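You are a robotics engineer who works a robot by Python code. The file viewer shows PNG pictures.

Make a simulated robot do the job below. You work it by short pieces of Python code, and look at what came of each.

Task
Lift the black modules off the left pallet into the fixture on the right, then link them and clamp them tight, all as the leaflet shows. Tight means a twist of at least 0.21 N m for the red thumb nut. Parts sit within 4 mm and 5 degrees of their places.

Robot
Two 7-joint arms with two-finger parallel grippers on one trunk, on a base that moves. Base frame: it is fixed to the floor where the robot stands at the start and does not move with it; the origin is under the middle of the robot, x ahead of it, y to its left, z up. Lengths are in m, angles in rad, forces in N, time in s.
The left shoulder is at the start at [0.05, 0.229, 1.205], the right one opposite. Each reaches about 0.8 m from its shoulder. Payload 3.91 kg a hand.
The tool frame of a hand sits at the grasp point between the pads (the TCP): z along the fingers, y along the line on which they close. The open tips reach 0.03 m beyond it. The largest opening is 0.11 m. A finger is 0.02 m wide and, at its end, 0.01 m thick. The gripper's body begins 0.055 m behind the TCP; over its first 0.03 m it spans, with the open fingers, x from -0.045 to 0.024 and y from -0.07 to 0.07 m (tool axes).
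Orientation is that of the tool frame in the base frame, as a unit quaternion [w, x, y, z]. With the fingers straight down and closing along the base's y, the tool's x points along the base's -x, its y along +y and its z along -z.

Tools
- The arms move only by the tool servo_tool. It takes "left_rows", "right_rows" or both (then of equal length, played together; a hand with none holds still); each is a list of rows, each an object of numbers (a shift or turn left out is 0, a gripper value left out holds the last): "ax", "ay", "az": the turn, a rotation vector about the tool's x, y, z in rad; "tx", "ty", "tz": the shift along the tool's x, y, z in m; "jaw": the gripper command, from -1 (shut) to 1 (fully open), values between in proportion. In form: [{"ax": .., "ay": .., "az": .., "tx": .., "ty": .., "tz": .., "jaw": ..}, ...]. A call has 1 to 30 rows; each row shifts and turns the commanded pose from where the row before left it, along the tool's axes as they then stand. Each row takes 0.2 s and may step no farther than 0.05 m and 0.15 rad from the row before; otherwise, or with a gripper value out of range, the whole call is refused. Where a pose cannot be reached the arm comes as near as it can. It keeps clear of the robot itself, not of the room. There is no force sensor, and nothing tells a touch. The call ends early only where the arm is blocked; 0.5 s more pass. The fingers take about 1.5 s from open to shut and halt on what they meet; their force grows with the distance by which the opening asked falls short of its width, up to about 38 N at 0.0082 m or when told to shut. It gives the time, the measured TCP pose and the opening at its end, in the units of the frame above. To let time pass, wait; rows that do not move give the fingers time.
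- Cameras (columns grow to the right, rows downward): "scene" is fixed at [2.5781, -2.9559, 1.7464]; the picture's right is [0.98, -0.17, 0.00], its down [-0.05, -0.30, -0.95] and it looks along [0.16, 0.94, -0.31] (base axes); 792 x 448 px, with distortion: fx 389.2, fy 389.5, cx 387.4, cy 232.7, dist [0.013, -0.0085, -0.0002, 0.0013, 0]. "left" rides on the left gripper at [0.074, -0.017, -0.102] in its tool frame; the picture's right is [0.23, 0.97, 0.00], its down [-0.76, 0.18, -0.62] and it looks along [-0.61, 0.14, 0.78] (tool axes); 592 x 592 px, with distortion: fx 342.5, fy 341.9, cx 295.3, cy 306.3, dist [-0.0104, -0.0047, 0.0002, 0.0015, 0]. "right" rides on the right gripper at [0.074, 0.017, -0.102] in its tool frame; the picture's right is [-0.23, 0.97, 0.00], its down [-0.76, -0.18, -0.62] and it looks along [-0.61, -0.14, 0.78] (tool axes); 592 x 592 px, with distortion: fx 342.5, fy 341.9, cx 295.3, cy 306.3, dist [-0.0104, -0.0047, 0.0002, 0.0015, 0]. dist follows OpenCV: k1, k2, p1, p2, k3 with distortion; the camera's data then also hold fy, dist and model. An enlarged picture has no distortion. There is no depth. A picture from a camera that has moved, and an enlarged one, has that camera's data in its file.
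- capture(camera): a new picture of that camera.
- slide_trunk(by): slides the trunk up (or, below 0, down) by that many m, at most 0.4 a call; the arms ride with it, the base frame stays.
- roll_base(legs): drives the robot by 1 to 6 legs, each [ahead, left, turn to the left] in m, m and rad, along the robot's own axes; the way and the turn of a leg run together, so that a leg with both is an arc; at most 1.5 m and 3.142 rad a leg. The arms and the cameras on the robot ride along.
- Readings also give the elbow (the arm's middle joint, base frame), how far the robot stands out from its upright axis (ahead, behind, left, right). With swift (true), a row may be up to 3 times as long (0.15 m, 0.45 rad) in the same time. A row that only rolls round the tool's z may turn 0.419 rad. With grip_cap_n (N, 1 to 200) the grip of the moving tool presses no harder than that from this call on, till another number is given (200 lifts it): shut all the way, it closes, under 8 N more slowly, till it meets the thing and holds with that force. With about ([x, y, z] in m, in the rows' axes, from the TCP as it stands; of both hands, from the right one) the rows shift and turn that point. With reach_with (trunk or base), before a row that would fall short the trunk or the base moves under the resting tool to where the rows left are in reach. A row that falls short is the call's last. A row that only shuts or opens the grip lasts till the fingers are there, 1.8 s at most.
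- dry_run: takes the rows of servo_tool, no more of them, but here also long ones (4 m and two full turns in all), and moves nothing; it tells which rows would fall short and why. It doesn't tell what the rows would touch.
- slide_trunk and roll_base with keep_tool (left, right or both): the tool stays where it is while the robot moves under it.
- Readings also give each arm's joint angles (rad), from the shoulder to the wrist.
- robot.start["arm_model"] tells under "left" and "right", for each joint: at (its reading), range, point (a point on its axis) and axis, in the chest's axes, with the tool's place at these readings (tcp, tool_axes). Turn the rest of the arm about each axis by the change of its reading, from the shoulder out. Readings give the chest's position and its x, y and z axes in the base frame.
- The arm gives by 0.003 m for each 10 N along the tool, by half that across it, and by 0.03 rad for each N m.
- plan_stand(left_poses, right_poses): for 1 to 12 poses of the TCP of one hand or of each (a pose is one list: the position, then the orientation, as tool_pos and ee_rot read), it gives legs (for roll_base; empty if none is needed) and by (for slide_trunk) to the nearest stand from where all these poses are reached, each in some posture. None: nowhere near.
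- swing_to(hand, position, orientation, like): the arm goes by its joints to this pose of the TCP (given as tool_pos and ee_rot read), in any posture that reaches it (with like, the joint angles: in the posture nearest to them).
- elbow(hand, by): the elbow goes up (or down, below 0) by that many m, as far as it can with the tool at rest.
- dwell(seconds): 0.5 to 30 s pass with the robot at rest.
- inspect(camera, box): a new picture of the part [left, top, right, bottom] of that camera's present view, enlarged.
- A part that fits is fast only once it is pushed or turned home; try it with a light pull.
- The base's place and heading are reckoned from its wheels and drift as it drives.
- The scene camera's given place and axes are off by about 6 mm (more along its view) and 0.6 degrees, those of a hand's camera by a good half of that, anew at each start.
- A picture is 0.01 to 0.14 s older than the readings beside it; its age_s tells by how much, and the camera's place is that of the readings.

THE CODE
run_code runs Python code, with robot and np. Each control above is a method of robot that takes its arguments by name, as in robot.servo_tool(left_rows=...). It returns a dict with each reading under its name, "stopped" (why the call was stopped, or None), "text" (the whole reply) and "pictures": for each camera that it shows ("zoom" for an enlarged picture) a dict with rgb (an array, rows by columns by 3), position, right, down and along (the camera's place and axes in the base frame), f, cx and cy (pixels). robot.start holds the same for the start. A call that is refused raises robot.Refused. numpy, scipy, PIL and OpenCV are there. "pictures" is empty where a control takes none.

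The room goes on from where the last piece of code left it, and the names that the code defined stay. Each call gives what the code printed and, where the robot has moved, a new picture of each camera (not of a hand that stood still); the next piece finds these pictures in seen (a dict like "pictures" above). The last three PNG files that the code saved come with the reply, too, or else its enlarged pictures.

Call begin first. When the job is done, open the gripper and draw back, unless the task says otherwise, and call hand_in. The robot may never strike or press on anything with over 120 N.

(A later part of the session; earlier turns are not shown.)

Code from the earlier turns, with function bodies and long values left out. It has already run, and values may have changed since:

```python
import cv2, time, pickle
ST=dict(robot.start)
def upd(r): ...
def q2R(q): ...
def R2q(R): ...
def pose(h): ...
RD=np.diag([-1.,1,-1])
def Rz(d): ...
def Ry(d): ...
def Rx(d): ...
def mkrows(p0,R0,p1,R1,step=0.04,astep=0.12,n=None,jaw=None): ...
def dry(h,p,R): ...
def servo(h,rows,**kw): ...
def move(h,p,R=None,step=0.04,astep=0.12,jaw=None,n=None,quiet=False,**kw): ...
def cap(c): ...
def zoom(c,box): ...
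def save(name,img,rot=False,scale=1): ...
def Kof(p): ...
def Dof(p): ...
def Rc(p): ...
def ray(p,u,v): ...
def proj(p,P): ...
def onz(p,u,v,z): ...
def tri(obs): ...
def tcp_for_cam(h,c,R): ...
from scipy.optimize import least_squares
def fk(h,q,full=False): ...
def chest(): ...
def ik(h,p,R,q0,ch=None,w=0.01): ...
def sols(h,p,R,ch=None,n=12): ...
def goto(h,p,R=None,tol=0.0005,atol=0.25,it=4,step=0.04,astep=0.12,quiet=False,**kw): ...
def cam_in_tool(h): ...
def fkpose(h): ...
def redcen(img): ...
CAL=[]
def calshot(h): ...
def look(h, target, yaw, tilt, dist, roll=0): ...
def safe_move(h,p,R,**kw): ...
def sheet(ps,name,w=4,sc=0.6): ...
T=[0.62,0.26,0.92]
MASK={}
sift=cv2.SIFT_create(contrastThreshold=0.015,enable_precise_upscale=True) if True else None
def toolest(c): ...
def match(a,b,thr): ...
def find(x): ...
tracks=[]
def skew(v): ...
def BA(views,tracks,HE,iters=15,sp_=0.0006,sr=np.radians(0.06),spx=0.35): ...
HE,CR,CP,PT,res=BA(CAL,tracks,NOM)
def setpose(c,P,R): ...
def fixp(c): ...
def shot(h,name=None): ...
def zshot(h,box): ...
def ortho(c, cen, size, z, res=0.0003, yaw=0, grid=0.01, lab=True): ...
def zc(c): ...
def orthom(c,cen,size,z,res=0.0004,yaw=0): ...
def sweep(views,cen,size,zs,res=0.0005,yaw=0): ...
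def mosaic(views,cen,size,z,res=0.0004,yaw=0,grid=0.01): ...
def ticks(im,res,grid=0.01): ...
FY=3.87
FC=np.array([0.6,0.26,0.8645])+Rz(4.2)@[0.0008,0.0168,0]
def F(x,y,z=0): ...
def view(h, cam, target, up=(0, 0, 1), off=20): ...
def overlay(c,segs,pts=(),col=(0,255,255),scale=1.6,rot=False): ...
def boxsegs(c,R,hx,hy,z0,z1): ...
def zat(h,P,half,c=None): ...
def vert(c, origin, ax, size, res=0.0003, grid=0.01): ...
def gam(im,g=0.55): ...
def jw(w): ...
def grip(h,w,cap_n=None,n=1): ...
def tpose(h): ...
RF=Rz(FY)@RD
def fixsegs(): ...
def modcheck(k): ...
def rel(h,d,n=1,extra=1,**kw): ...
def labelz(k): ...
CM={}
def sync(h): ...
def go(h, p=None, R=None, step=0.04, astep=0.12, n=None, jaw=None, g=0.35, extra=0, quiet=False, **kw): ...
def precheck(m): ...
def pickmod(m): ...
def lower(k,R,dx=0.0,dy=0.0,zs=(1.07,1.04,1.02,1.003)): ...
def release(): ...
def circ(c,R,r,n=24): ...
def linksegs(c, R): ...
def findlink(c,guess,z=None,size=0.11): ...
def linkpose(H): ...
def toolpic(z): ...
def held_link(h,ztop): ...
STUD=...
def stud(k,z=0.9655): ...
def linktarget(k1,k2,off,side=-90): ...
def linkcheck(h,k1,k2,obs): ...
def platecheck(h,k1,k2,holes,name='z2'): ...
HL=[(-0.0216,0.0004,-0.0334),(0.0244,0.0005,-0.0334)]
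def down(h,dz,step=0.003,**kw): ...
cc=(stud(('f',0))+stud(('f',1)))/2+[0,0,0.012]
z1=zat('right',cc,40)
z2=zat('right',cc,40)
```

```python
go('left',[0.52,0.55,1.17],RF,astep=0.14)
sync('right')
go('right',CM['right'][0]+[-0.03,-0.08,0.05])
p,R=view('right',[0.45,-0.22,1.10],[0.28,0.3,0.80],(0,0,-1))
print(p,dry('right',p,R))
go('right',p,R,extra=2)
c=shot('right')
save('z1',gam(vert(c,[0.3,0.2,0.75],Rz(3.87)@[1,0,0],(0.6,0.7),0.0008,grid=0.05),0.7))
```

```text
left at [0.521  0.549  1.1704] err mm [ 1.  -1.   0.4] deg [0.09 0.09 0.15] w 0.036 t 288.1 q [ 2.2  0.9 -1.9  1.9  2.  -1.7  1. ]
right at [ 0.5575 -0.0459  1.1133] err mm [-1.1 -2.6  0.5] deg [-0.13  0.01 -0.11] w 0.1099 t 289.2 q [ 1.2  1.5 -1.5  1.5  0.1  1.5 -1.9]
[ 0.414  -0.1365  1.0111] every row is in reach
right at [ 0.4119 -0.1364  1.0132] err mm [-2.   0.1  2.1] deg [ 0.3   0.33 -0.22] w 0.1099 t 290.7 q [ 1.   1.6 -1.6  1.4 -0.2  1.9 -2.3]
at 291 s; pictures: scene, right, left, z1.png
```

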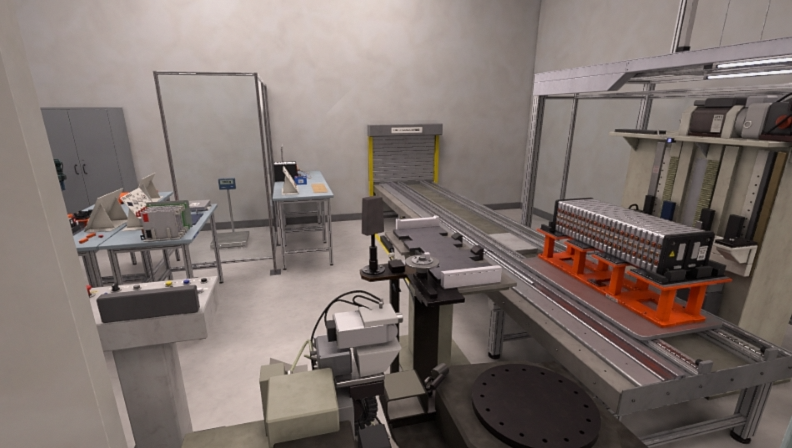

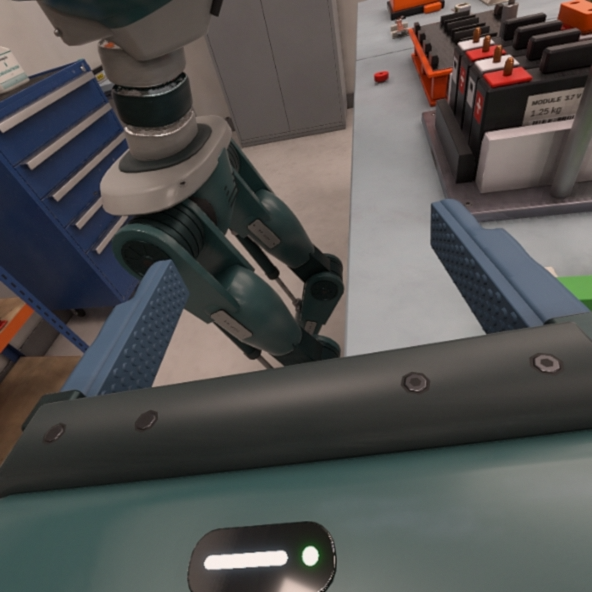

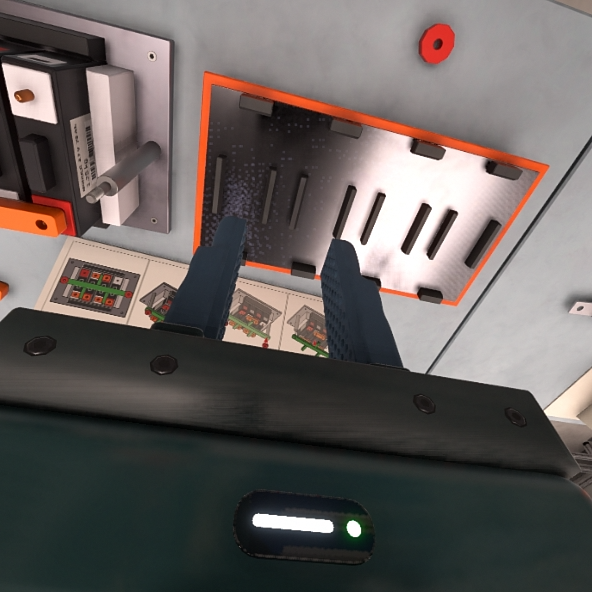

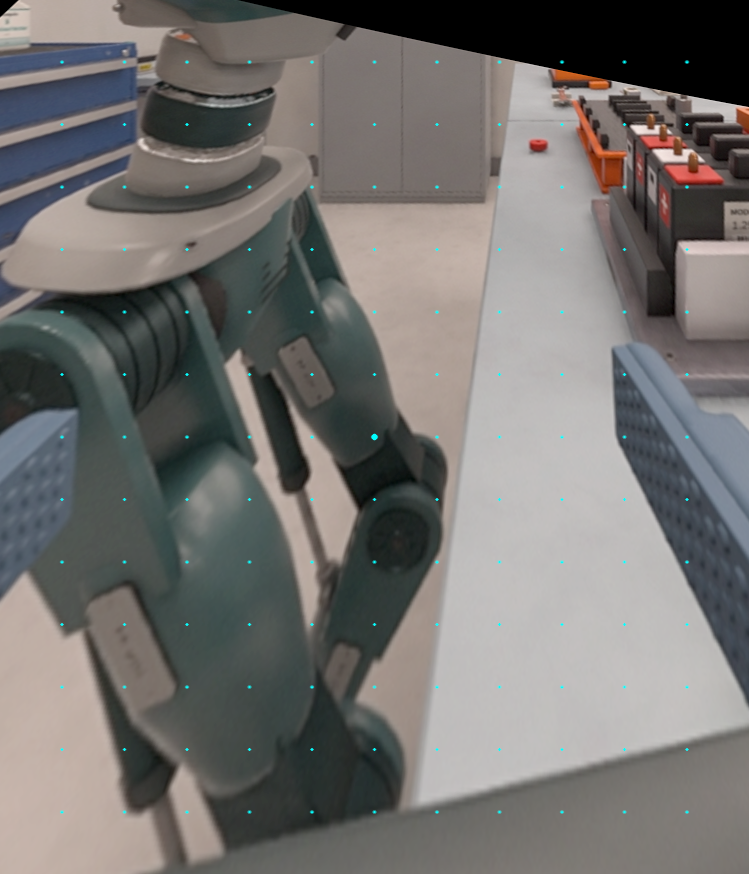

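```python
go('right',[0.45,-0.10,1.13])
print(dry('right',[0.52,0.02,1.17],RF))
go('right',[0.52,0.02,1.17],RF)
r=upd(robot.roll_base(legs=[[0.11,0.0,0.0]]));print(r['stopped'],ST['robot x, y, heading'])
sync('left');sync('right')
for nm,P,R in [('B',[0.857,0.167,0.887],Rz(-103)@RD),('C',[0.869,0.043,0.887],Rz(-98)@RD),('nut',[0.925,0.137,0.882],RD)]:
    q,e,ea=ik('right',P,R,ST['right_joint angles']);print(nm,np.round(q,2),e,ea)
```

```text
right at [ 0.45   -0.0992  1.1267] err mm [-0.   0.8 -3.3] deg [-0.12  0.07  0.03] w 0.1099 t 292.0 q [ 1.2  1.7 -1.4  1.6 -0.2  1.8 -1.8]
every row is in reach
right at [0.5216 0.0223 1.1698] err mm [ 1.6  2.3 -0.2] deg [ 0.01  0.29 -0.18] w 0.1099 t 295.7 q [ 1.7  1.2 -1.2  2.  -1.3  2.  -2.2]
None [0.2511, 0.3048, 0.066]
B [ 1.31  0.34 -1.49  0.9  -1.76  1.42 -0.72] 8.021537480613354e-06 4.8340609468317836e-05
C [ 1.31  0.54 -1.48  0.85 -1.71  1.39 -1.05] 8.759488439850213e-06 3.9911216385660344e-05
nut [ 1.36  0.03 -1.58  0.14 -1.59  1.31 -2.97] 0.009772727902646106 0.0448803890285135
at 297 s; pictures: scene, right, left
```

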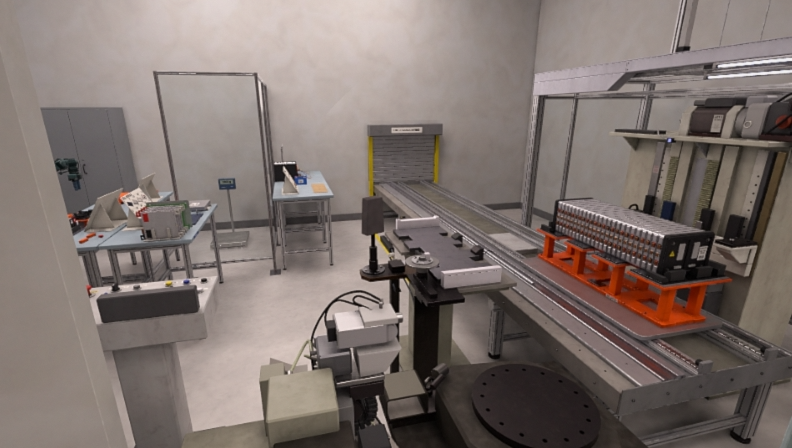

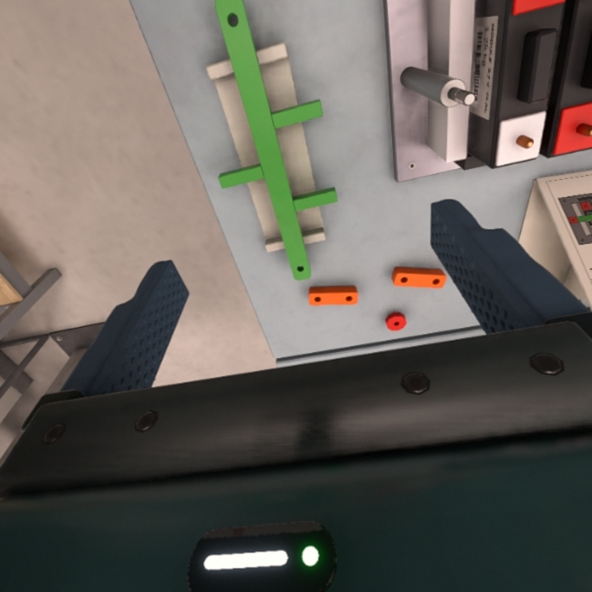

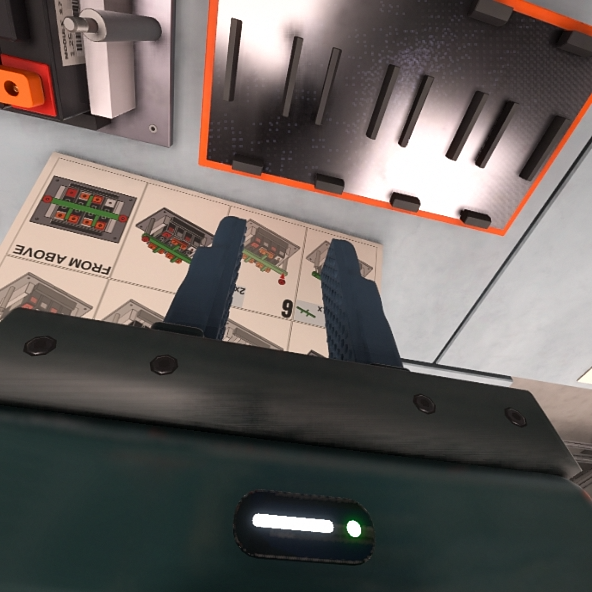

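```python
r=upd(robot.roll_base(legs=[[0.01,0.0,0.12]]));print(r['stopped'],ST['robot x, y, heading'])
sync('left');sync('right')
# feature map in the first world frame
MAPD=[];MAPP=[];MAPI=[]
for k,(P,t) in enumerate(tracks):
    if len(t)>=5 and (PT[k][0]>0.72 or PT[k][2]<0.89):
        for v,i in t: MAPD.append(CAL[v]['de'][i]);MAPI.append(k)
MAPD=np.array(MAPD);MAPI=np.array(MAPI)
FC0=FC.copy();FY0=FY;WT=np.zeros(4)
def Wp(P,w=None):
    w=WT if w is None else w
    return (np.array(P)-FC0)@Rz(w[3]).T+FC0+w[:3]
def feats(c):
    g=cv2.cvtColor(c['rgb'],cv2.COLOR_RGB2GRAY);kp,de=sift.detectAndCompute(g,MASK[c['h']])
    de=np.sqrt(de/de.sum(1,keepdims=True));uv=np.array([k.pt for k in kp]);S=de@MAPD.T;j=S.argmax(1)
    ok=S.max(1)>0.93;P=PT[MAPI[j]];ok&=np.linalg.norm(proj(c,Wp(P))-uv,axis=1)<20
    return uv[ok],P[ok]
def reloc(views):
    global WT,FC,FY
    D=[(c,)+feats(c) for c in views]
    def f(w): return np.concatenate([(proj(c,Wp(P,w))-uv).ravel() for c,uv,P in D if len(P)])
    w=WT.copy()
    for fs in(4,1): w=least_squares(f,w,loss='cauchy',f_scale=fs,x_scale=[.001,.001,.001,.1]).x
    print('n',[len(d[1]) for d in D],'median px',np.median(np.abs(f(w))),'shift mm',w[:3]*1000,'deg',w[3])
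    WT=w;FC=Wp(FC0);FY=FY0+w[3]
RV=[]
go('left',[0.55,0.60,1.17],RF,jaw=1,extra=2);RV.append(shot('left'))
for yaw,tilt,dT in [(0,0,(0.08,0.0,0)),(-40,10,(0.08,0,0)),(-80,15,(0.1,-0.03,0)),(-100,15,(0.16,-0.1,0))]:
    p,R=look('right',F(0,0,0.05)+dT,yaw,tilt,0.36);p[2]=max(p[2],1.15)
    go('right',p,R,astep=0.14,extra=2);RV.append(shot('right'))
reloc(RV)
save('m1',gam(mosaic(RV,FC,(0.17,0.30),0.9655,res=0.0003,yaw=FY),0.7))
```

```text
stopped in leg 1: the robot was blocked (the scanner: something stands in the base's way); the commanded pose is now the measured one [0.2551, 0.3047, 0.153]
left at [0.5522 0.5995 1.1695] err mm [ 2.2 -0.5 -0.5] deg [-0.14 -0.01 -0.07] w 0.11 t 302.3 q [ 2.3  1.1 -1.8  2.1  2.1 -1.7  1. ]
right at [0.6304 0.291  1.15  ] err mm [-0.4  2.5 -0. ] deg [-0.3   0.05  0.06] w 0.1099 t 305.0 q [ 1.9  0.5 -1.4  1.9 -1.2  1.7 -1.5]
right at [0.6813 0.2887 1.1542] err mm [-0.3 -1.7 -0.4] deg [ 0.04  0.04 -0.12] w 0.1099 t 306.7 q [ 1.9  0.5 -1.5  1.7 -1.1  1.7 -1.1]
right at [0.7149 0.2354 1.1552] err mm [1.4 0.2 0.8] deg [ 0.09 -0.    0.22] w 0.1099 t 308.6 q [ 1.9  0.8 -1.5  1.8 -1.2  1.5 -0.6]
right at [0.7716 0.1591 1.1552] err mm [ 2.9 -2.1  0.9] deg [ 0.34 -0.01 -0.  ] w 0.1099 t 309.8 q [ 1.9  0.9 -1.6  1.6 -1.2  1.6 -0.5]
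n [83, 127, 120, 72, 14] median px 0.6104107605917761 shift mm [ 1.8896 -2.4183  0.7316] deg -0.17533868980686002
at 310 s; pictures: scene, right, left, m1.png
```

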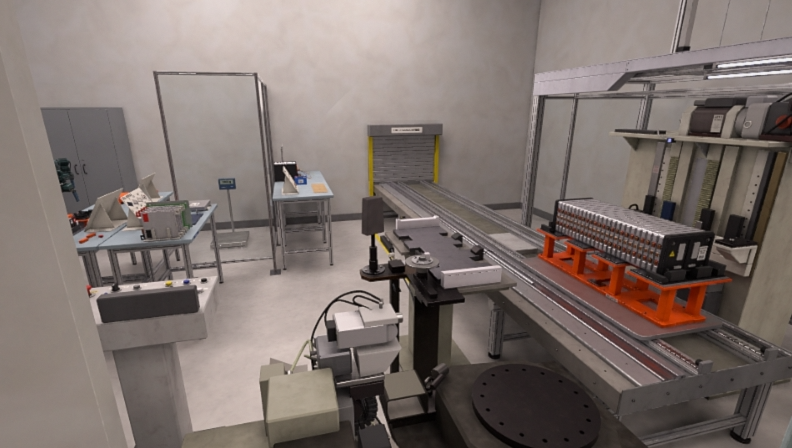

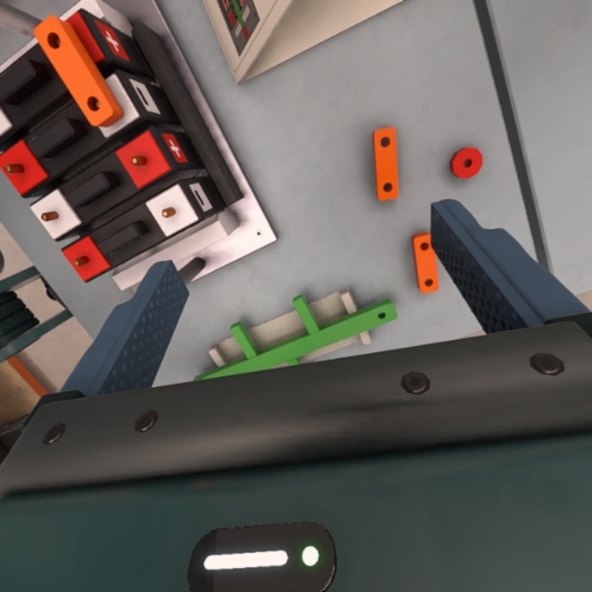

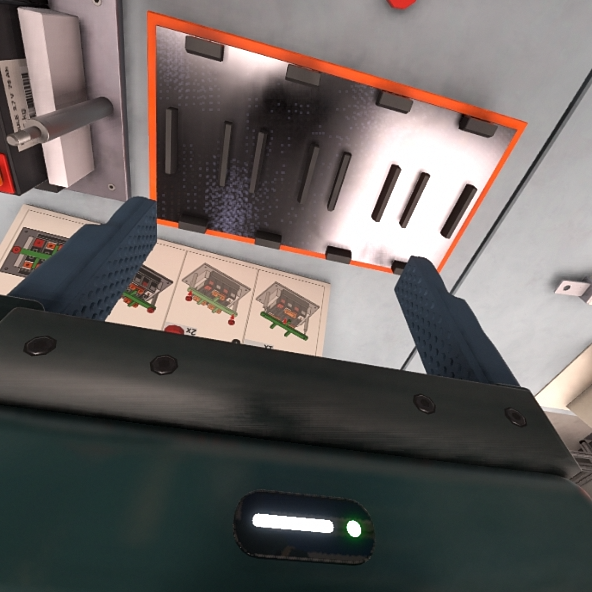

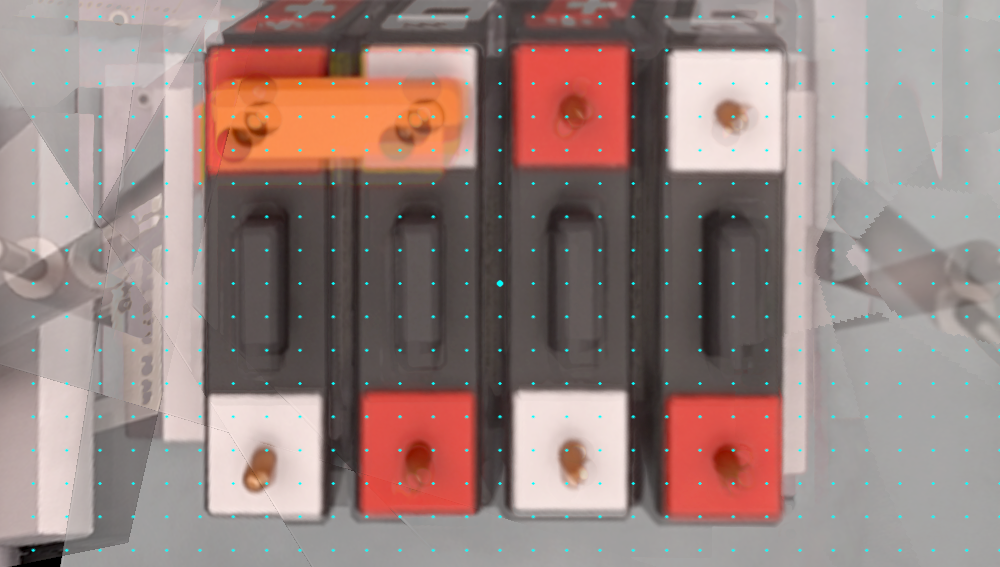

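```python
FC=FC+Rz(FY)@[0.001,0.0004,0];ZT=0.850
def hoverlink(h,L,ya,side=-90):
    R=Rz(ya+side)@RD
    t=dry(h,[L[0],L[1],1.0],R);print(t)
    go(h,[L[0],L[1],1.08],R,jaw=jw(0.05),astep=0.14)
    go(h,[L[0],L[1],0.96],R,step=0.03)
    go(h,[L[0],L[1],0.915],R,step=0.02,extra=3)
    z=zshot(h,[170,80,430,340]);H,im=findlink(z,L,z=0.8695)
    save('z1',overlay(z,linksegs(L,R),scale=1.2))
    if len(H)==2:
        print(linkpose(H),z['te'][0]);return linkpose(H)
    print(H)
LB=Wp([0.8571,0.1671,0.8695])
res=hoverlink('right',LB,-13.3)
```

```text
every row is in reach
right at [0.859  0.1633 1.079 ] err mm [ 0.4 -0.6 -1. ] deg [-0.2   0.3   0.14] w 0.0495 t 310.8 q [ 1.8  0.6 -1.7  1.2 -1.4  1.6 -0.6]
right at [0.8594 0.1645 0.9605] err mm [0.7 0.6 0.5] deg [-0.08  0.16  0.21] w 0.0495 t 311.9 q [ 1.6  0.6 -1.8  1.2 -1.5  1.4 -0.6]
right at [0.8569 0.1644 0.9139] err mm [-1.7  0.5 -1.1] deg [0.02 0.08 0.2 ] w 0.0495 t 313.2 q [ 1.5  0.6 -1.8  1.2 -1.5  1.3 -0.6]
(array([0.8583, 0.1644, 0.8695]), np.float64(-13.455775487784463), np.float64(0.045755339285208176)) [0.8571 0.1651 0.9144]
at 313 s; pictures: scene, right, z1.png
```

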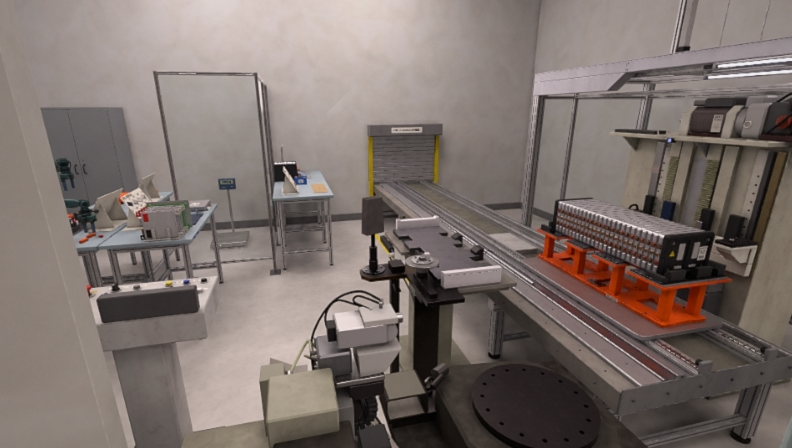

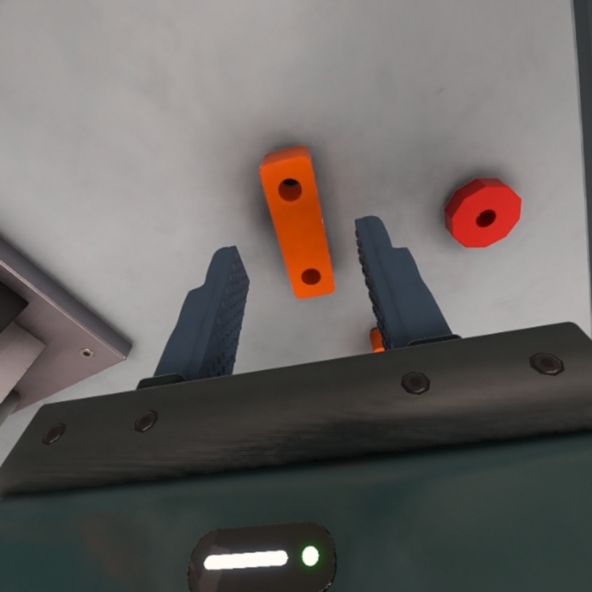

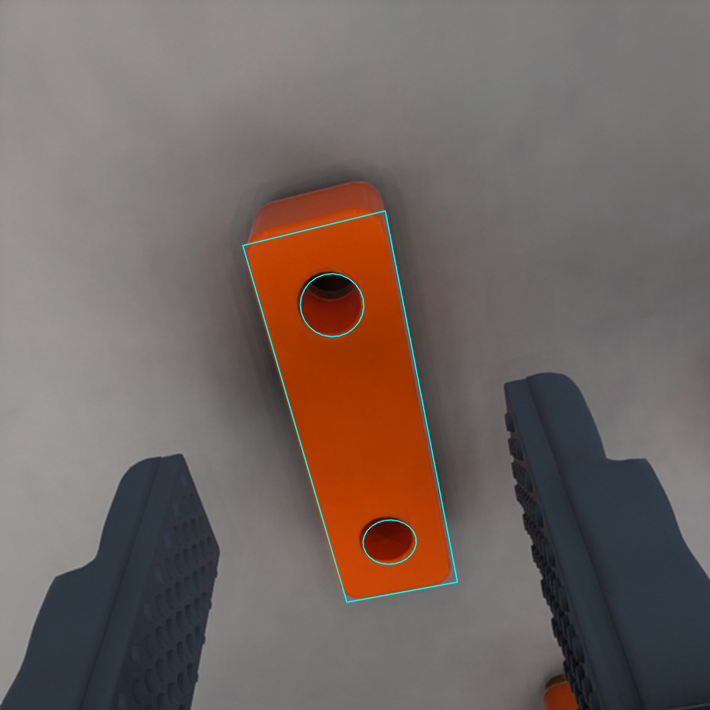

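```python
def picklink(h,L,ya,side=-90):
    R=Rz(ya+side)@RD
    go(h,[L[0],L[1],0.8865],R,step=0.01,extra=2)
    grip(h,0.0,n=2);assert 0.018<ST[h+'_grip_width']<0.024
    zt=0.8695-tpose(h)[0][2]
    go(h,[L[0],L[1],0.92],R,step=0.015,extra=1)
    for i in range(2):
        H,im=held_link(h,zt);H=sorted(H,key=lambda p:p[0]);d=np.linalg.norm(H[1]-H[0]);print(zt,H,d)
        zt=0.102+(zt-0.102)*0.04585/d
    go(h,[L[0],L[1],1.09],R,step=0.04)
    return [(q[0],q[1],q[2]-0.0195) for q in H],im
HL,im=picklink('right',res[0],res[1])
OBSL=view('left',[0.57,0.70,1.12],[0.60,0.28,0.99],(0,0,-1));print(OBSL[0],dry('left',*OBSL))
```

```text
right at [0.8581 0.1649 0.8869] err mm [-0.2  0.4  0.4] deg [-0.11 -0.4  -0.2 ] w 0.0495 t 314.5 q [ 1.4  0.5 -1.8  1.1 -1.5  1.3 -0.6]
right width 0.0208
right at [0.8599 0.1641 0.9187] err mm [ 1.5 -0.3 -1.3] deg [-0.08  0.1  -0.26] w 0.0208 t 316.9 q [ 1.5  0.6 -1.8  1.2 -1.5  1.3 -0.6]
-0.017406653855980836 [array([-0.021 ,  0.0001, -0.0174]), array([ 0.0248,  0.0002, -0.0174])] 0.045859691272621114
-0.017381420314210708 [array([-0.0211,  0.0001, -0.0174]), array([ 0.0248,  0.0002, -0.0174])] 0.045900147770343624
right at [0.8583 0.164  1.0914] err mm [-0.1 -0.4  1.4] deg [-0.08  0.16 -0.21] w 0.0208 t 318.4 q [ 1.8  0.6 -1.7  1.2 -1.4  1.6 -0.6]
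[0.5693 0.5931 1.0511] every row is in reach
at 318 s; pictures: scene, right, 551_zoom.png, 552_zoom.png
```

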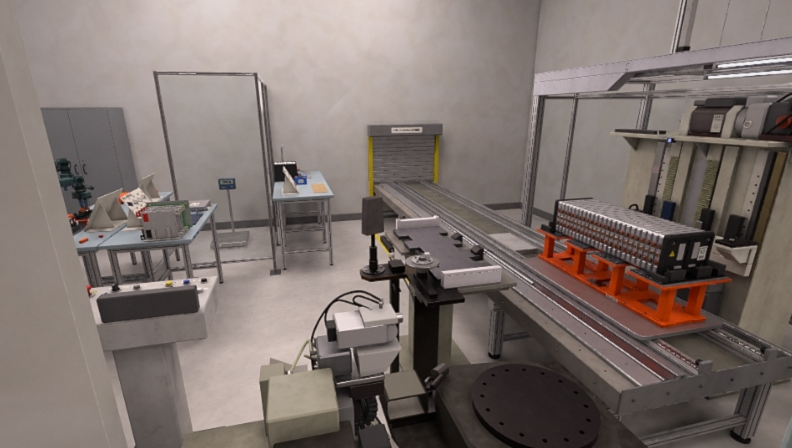

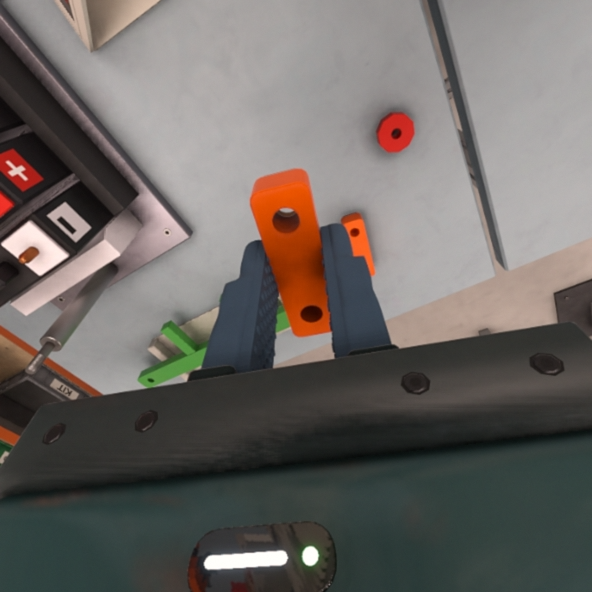

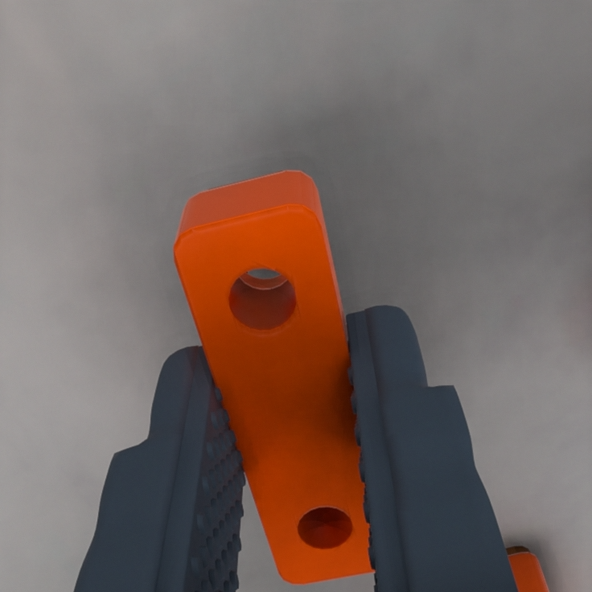

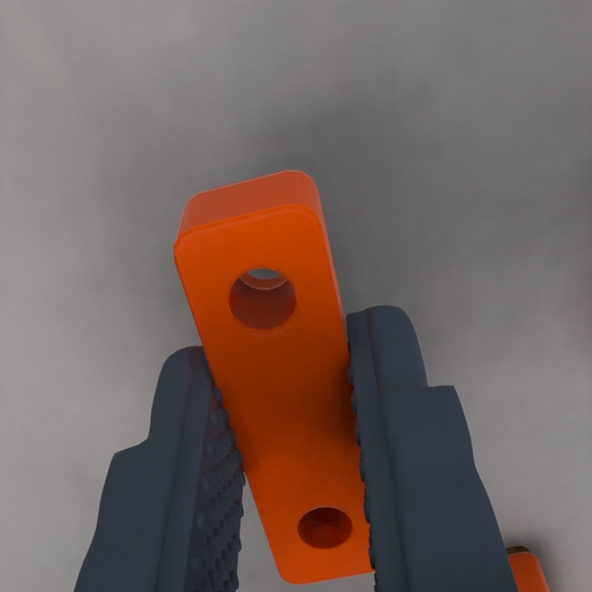

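```python
go('left',*OBSL)
def hoverplace(h,k1,k2,HL,side=-90):
    off=np.mean(HL,0);T,R=linktarget(k1,k2,off,side)
    go(h,[T[0],T[1],1.09],R)
    go(h,[T[0],T[1],1.045],R,step=0.02,extra=1)
    go(h,[T[0],T[1],0.9845-off[2]],R,step=0.012,extra=2)
    platecheck(h,k1,k2,HL)
    o='left' if h=='right' else 'right'
    z=zat(o,(stud(k1)+stud(k2))/2+[0,0,0.02],45);save('z1',gam(z['rgb'],0.7))
hoverplace('right',('f',2),('f',3),HL)
```

```text
left at [0.5688 0.5933 1.0519] err mm [-0.5  0.2  0.9] deg [-0.07 -0.03  0.24] w 0.11 t 323.2 q [ 0.1  1.3 -0.4  1.9  2.9 -1.2  1.4]
right at [0.656  0.2333 1.0866] err mm [-0.2 -1.7 -3.4] deg [-0.09 -0.09  0.26] w 0.0208 t 325.0 q [ 1.8  0.7 -1.6  2.  -1.3  1.6 -0.1]
right at [0.6557 0.236  1.0441] err mm [-0.4  1.  -0.9] deg [ 0.25 -0.26  0.17] w 0.0208 t 326.0 q [ 1.8  0.7 -1.7  2.1 -1.4  1.5 -0.1]
right at [0.6567 0.2342 1.0204] err mm [ 0.6 -0.8 -1. ] deg [ 0.23 -0.28  0.19] w 0.0208 t 326.9 q [ 1.7  0.7 -1.7  2.1 -1.5  1.5 -0.1]
hole - modelled stud (mm) [[ 0.9 -0.8 18.8]
 [ 1.2 -0.7 18.6]]
at 327 s; pictures: scene, right, left, z2.png, z1.png
```

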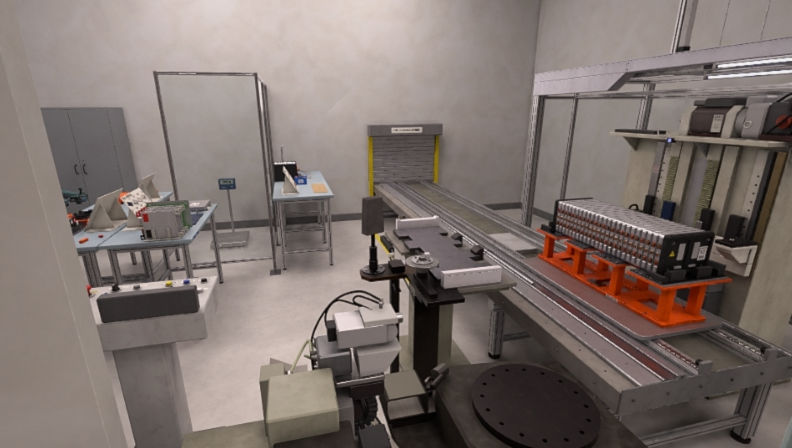

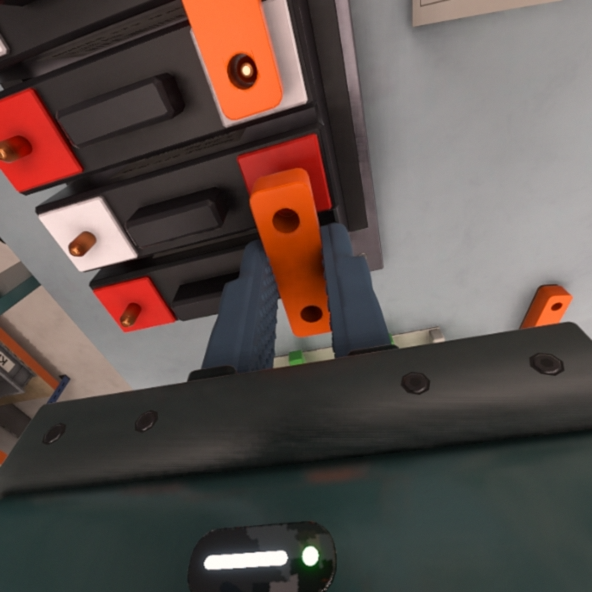

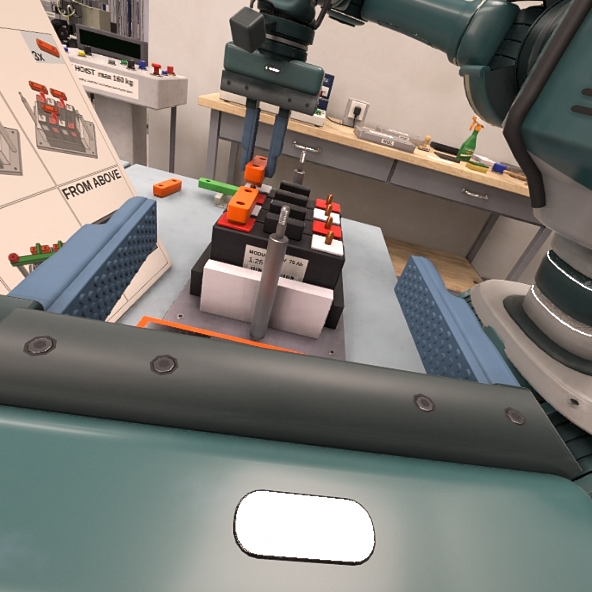

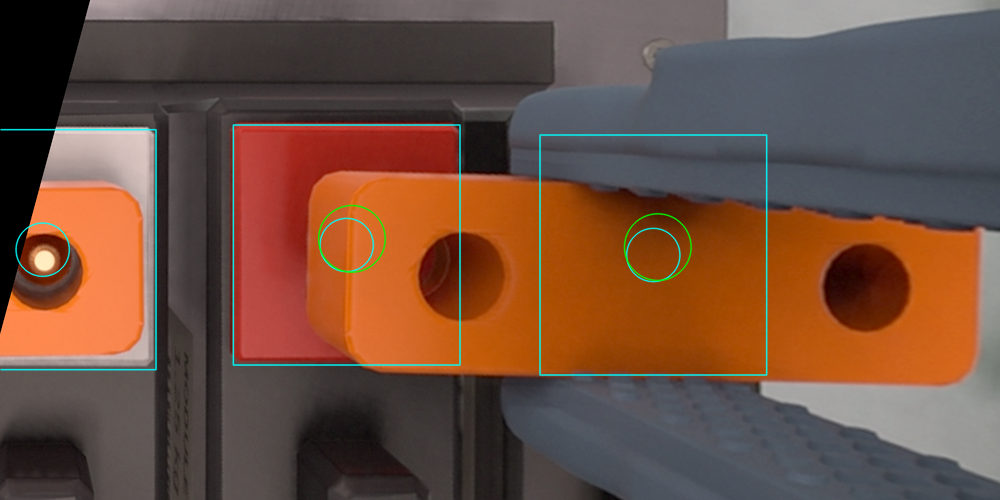

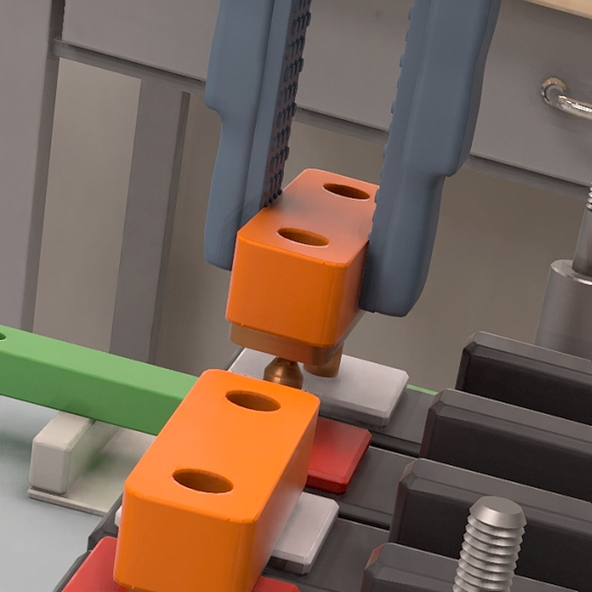

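```python
def seatlink(h,k1,k2,corr):
    o='left' if h=='right' else 'right';cc=(stud(k1)+stud(k2))/2+[0,0,0.015]
    go(h,CM[h][0]+Rz(FY)@[corr[0]/1000,corr[1]/1000,-0.002],g=0)
    down(h,0.009)
    z1=zat(o,cc,42)
    if tpose(h)[0][2]-CM[h][0][2]<0.002: down(h,0.012)
    else: print('HALT')
    z2=zat(o,cc,42)
    save('z1',gam(np.hstack([z1['rgb'],z2['rgb']]),0.7))
seatlink('right',('f',2),('f',3),(-0.8,0.7))
```

```text
right at [0.6564 0.2358 1.0186] err mm [ 0.9  0.4 -0.4] deg [ 0.15 -0.17  0.15] w 0.0208 t 327.6 q [ 1.7  0.7 -1.7  2.1 -1.5  1.5 -0.1]
right at [0.6559 0.2349 1.0105] err mm [ 0.4 -0.4  0.4] deg [-0.08 -0.07 -0.37] w 0.0208 t 328.7 q [ 1.7  0.7 -1.7  2.1 -1.5  1.4 -0.1]
right at [0.6557 0.2355 1.0023] err mm [0.2 0.2 4.3] deg [-0.05 -0.25 -0.29] w 0.0208 t 330.1 q [ 1.7  0.7 -1.8  2.1 -1.5  1.4 -0.1]
at 330 s; pictures: scene, right, z1.png
```

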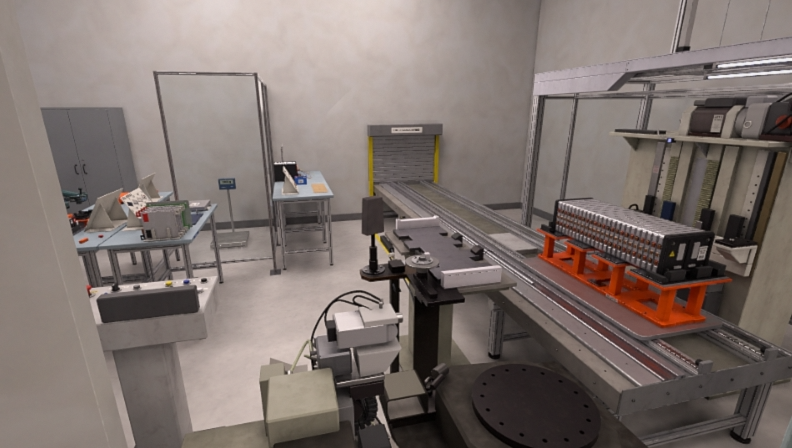

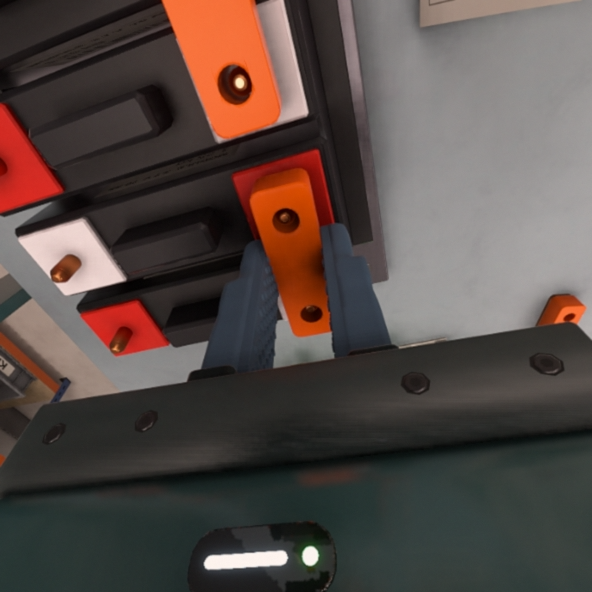

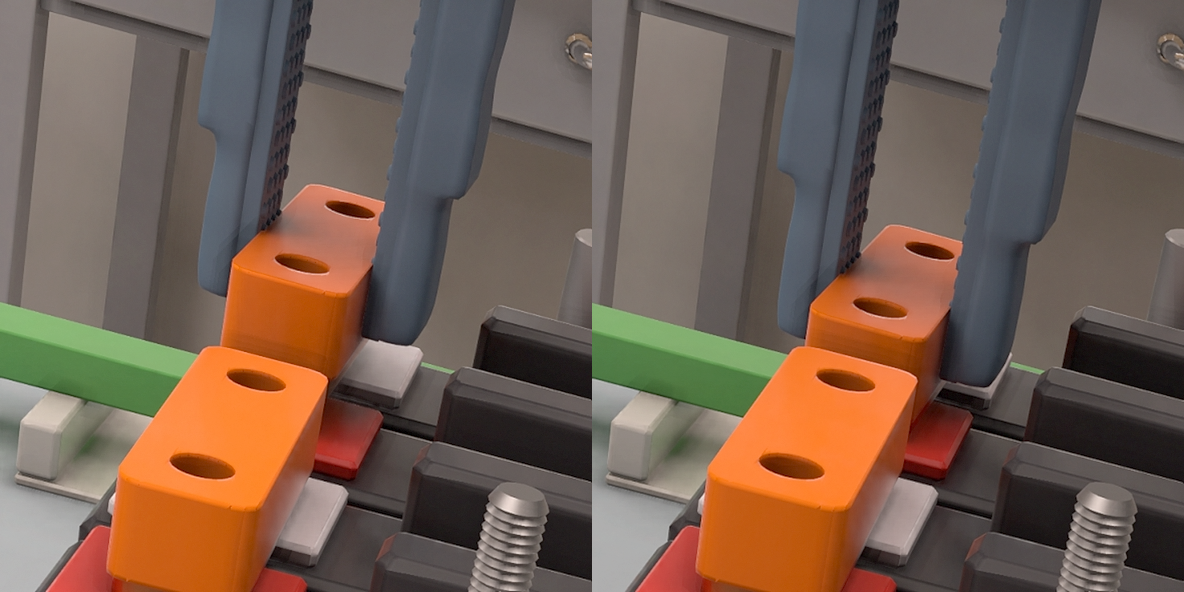

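```python
def rellink(h):
    down(h,-0.003);grip(h,0.036)
    go(h,CM[h][0]+[0,0,0.025],step=0.01,g=0);go(h,CM[h][0]+[0,0,0.08])
rellink('right')
LC=Wp([0.869,0.0429,0.8695])
res=hoverlink('right',LC,-8.0)
```

```text
right at [0.6561 0.2352 1.0024] err mm [ 0.6 -0.2  1.4] deg [-0.05 -0.25 -0.29] w 0.0208 t 330.6 q [ 1.7  0.7 -1.8  2.1 -1.5  1.4 -0.1]
right width 0.0357
right at [0.6548 0.236  1.0258] err mm [-0.7  0.7 -0.3] deg [ 0.09  0.19 -0.34] w 0.0357 t 332.4 q [ 1.8  0.7 -1.7  2.1 -1.5  1.5 -0.1]
right at [0.6535 0.2352 1.1068] err mm [-2.  -0.2  0.8] deg [ 0.11  0.21 -0.31] w 0.0357 t 333.5 q [ 1.9  0.7 -1.6  2.  -1.3  1.6 -0.1]
every row is in reach
right at [0.8707 0.0423 1.0814] err mm [0.5 2.6 1.4] deg [ 0.05 -0.09  0.33] w 0.05 t 335.7 q [ 1.8  0.8 -1.7  1.1 -1.4  1.6 -0.9]
right at [0.8675 0.0396 0.9594] err mm [-2.7 -0.1 -0.6] deg [-0.03 -0.06 -0.12] w 0.05 t 337.3 q [ 1.6  0.8 -1.7  1.2 -1.5  1.4 -0.9]
right at [0.8707 0.0406 0.9138] err mm [ 0.5  0.9 -1.2] deg [ 0.07 -0.05 -0.04] w 0.05 t 338.5 q [ 1.5  0.8 -1.8  1.1 -1.5  1.3 -0.9]
(array([0.8692, 0.0406, 0.8695]), np.float64(-8.234528262761287), np.float64(0.04591246431532631)) [0.8717 0.0416 0.9144]
at 339 s; pictures: scene, right, z1.png
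```

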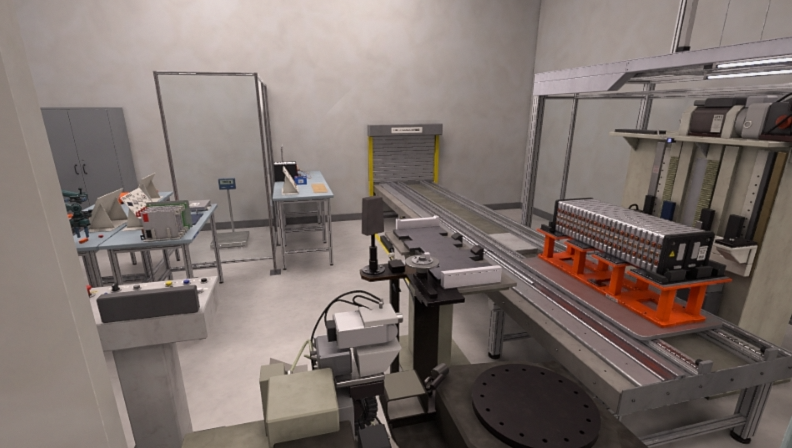

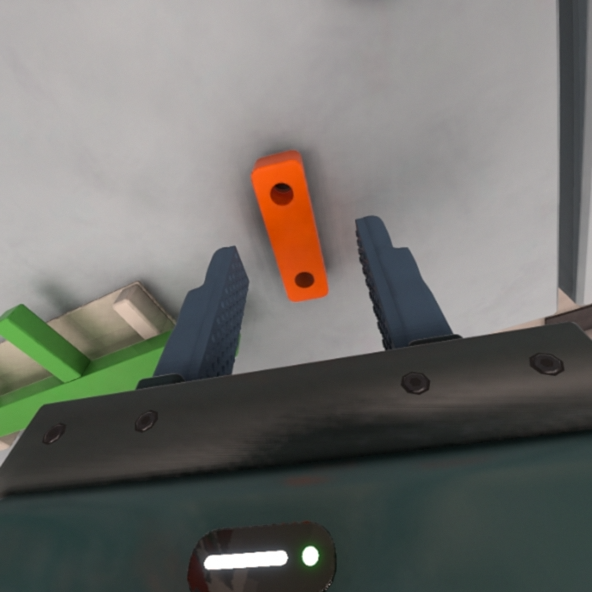

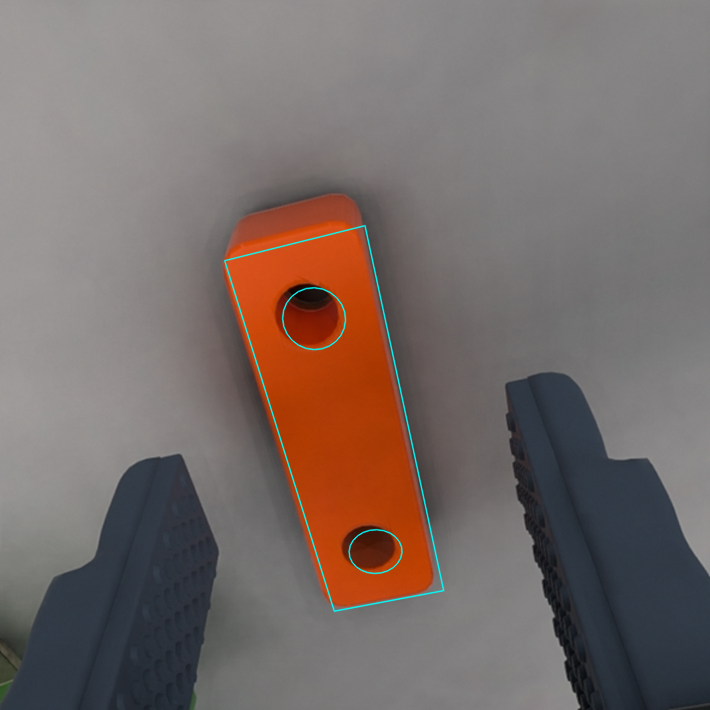

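```python
grip('right',0.04)
HL,im=picklink('right',res[0],res[1])
go('right',[0.72,0.16,1.10])
T,R=linktarget(('n',1),('n',2),np.mean(HL,0));print(dry('right',[T[0],T[1],1.09],R))
hoverplace('right',('n',1),('n',2),HL)
```

```text
right width 0.0402
right at [0.8708 0.0399 0.8864] err mm [ 1.5 -0.7 -0.1] deg [ 0.09 -0.11  0.12] w 0.0402 t 340.4 q [ 1.4  0.7 -1.8  1.1 -1.5  1.3 -1. ]
right width 0.0209
right at [0.8701 0.0411 0.9215] err mm [0.8 0.5 1.5] deg [ 0.07 -0.11  0.15] w 0.0209 t 342.6 q [ 1.5  0.8 -1.7  1.1 -1.5  1.3 -0.9]
Traceback (most recent call last):
  File "code63", line 3, in <module>
    HL,im=picklink('right',res[0],res[1])
          ~~~~~~~~^^^^^^^^^^^^^^^^^^^^^^^
  File "code59", line 9, in picklink
    H,im=held_link(h,zt);H=sorted(H,key=lambda p:p[0]);d=np.linalg.norm(H[1]-H[0]);print(zt,H,d)
                                                                        ~^^^
IndexError: list index out of range
at 343 s; pictures: scene, right, 587_zoom.png
```

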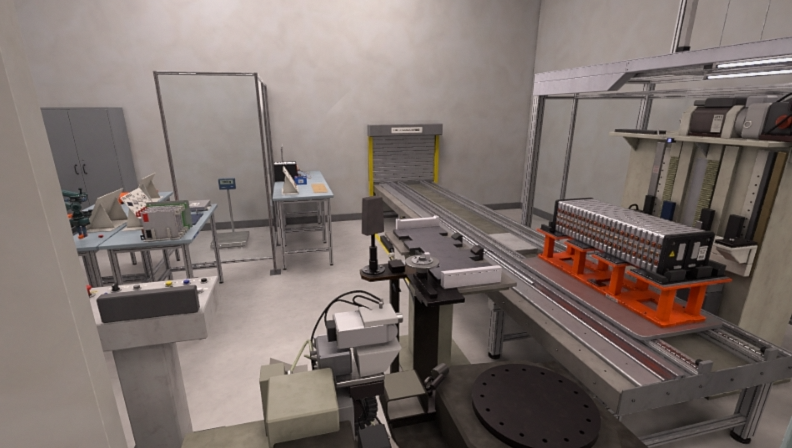

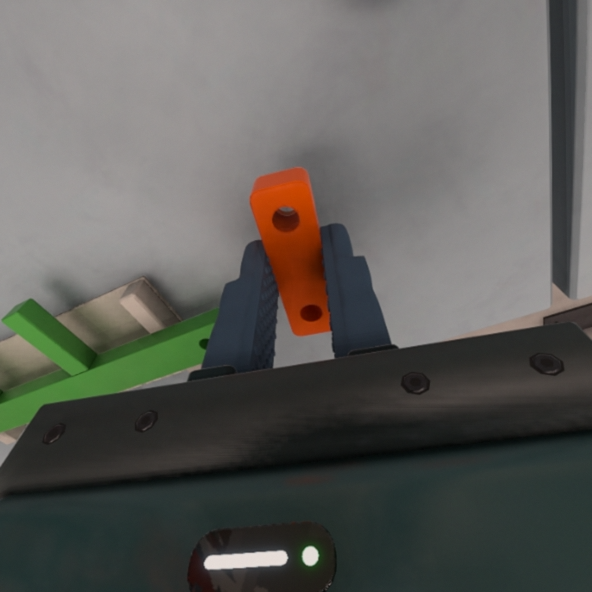

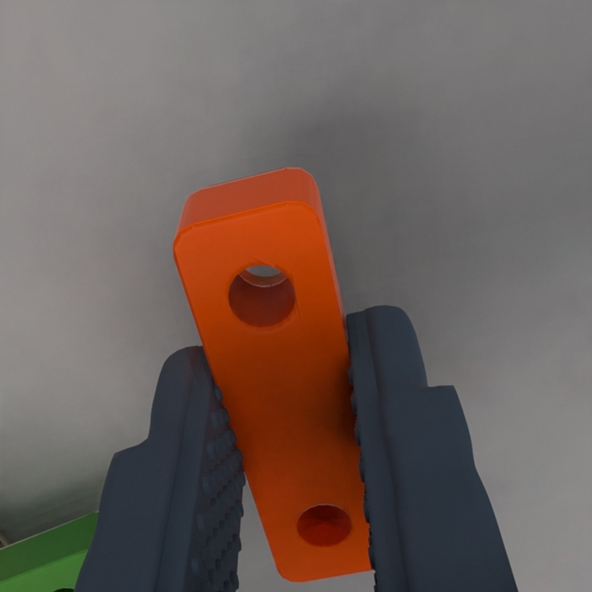

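```python
HL=[(-0.0215,0.0001,-0.0369),(0.0244,0.0002,-0.0369)]
go('right',CM['right'][0]*[1,1,0]+[0,0,1.09])
go('right',[0.72,0.16,1.10])
T,R=linktarget(('n',1),('n',2),np.mean(HL,0));t=dry('right',[T[0],T[1],1.09],R);print(t)
if 'every' in t: hoverplace('right',('n',1),('n',2),HL)
```

```text
right at [0.8703 0.0407 1.0889] err mm [ 0.7 -0.1 -1.1] deg [ 0.04 -0.05  0.1 ] w 0.0209 t 344.2 q [ 1.7  0.8 -1.6  1.1 -1.5  1.7 -0.9]
right at [0.7194 0.161  1.0985] err mm [-0.6  1.  -1.5] deg [-0.09  0.12  0.02] w 0.0209 t 345.7 q [ 1.8  0.9 -1.6  1.9 -1.4  1.7 -0.3]
every row is in reach
right at [0.5503 0.2728 1.093 ] err mm [ 0.2 -0.9  3. ] deg [-0.23  0.02  0.13] w 0.0209 t 347.5 q [ 1.8  0.6 -1.5  2.3 -1.3  1.6  0.2]
right at [0.5505 0.2736 1.0454] err mm [ 0.4 -0.1  0.4] deg [ 0.13 -0.1  -0.02] w 0.0209 t 348.5 q [ 1.7  0.6 -1.6  2.3 -1.4  1.5  0.3]
right at [0.5513 0.2744 1.0221] err mm [1.2 0.6 0.7] deg [ 0.16 -0.1  -0.02] w 0.0209 t 349.4 q [ 1.7  0.6 -1.6  2.3 -1.5  1.5  0.3]
hole - modelled stud (mm) [[ 2.4  0.8 19.3]
 [ 2.5  0.5 19.2]]
at 349 s; pictures: scene, right, z2.png, z1.png
```

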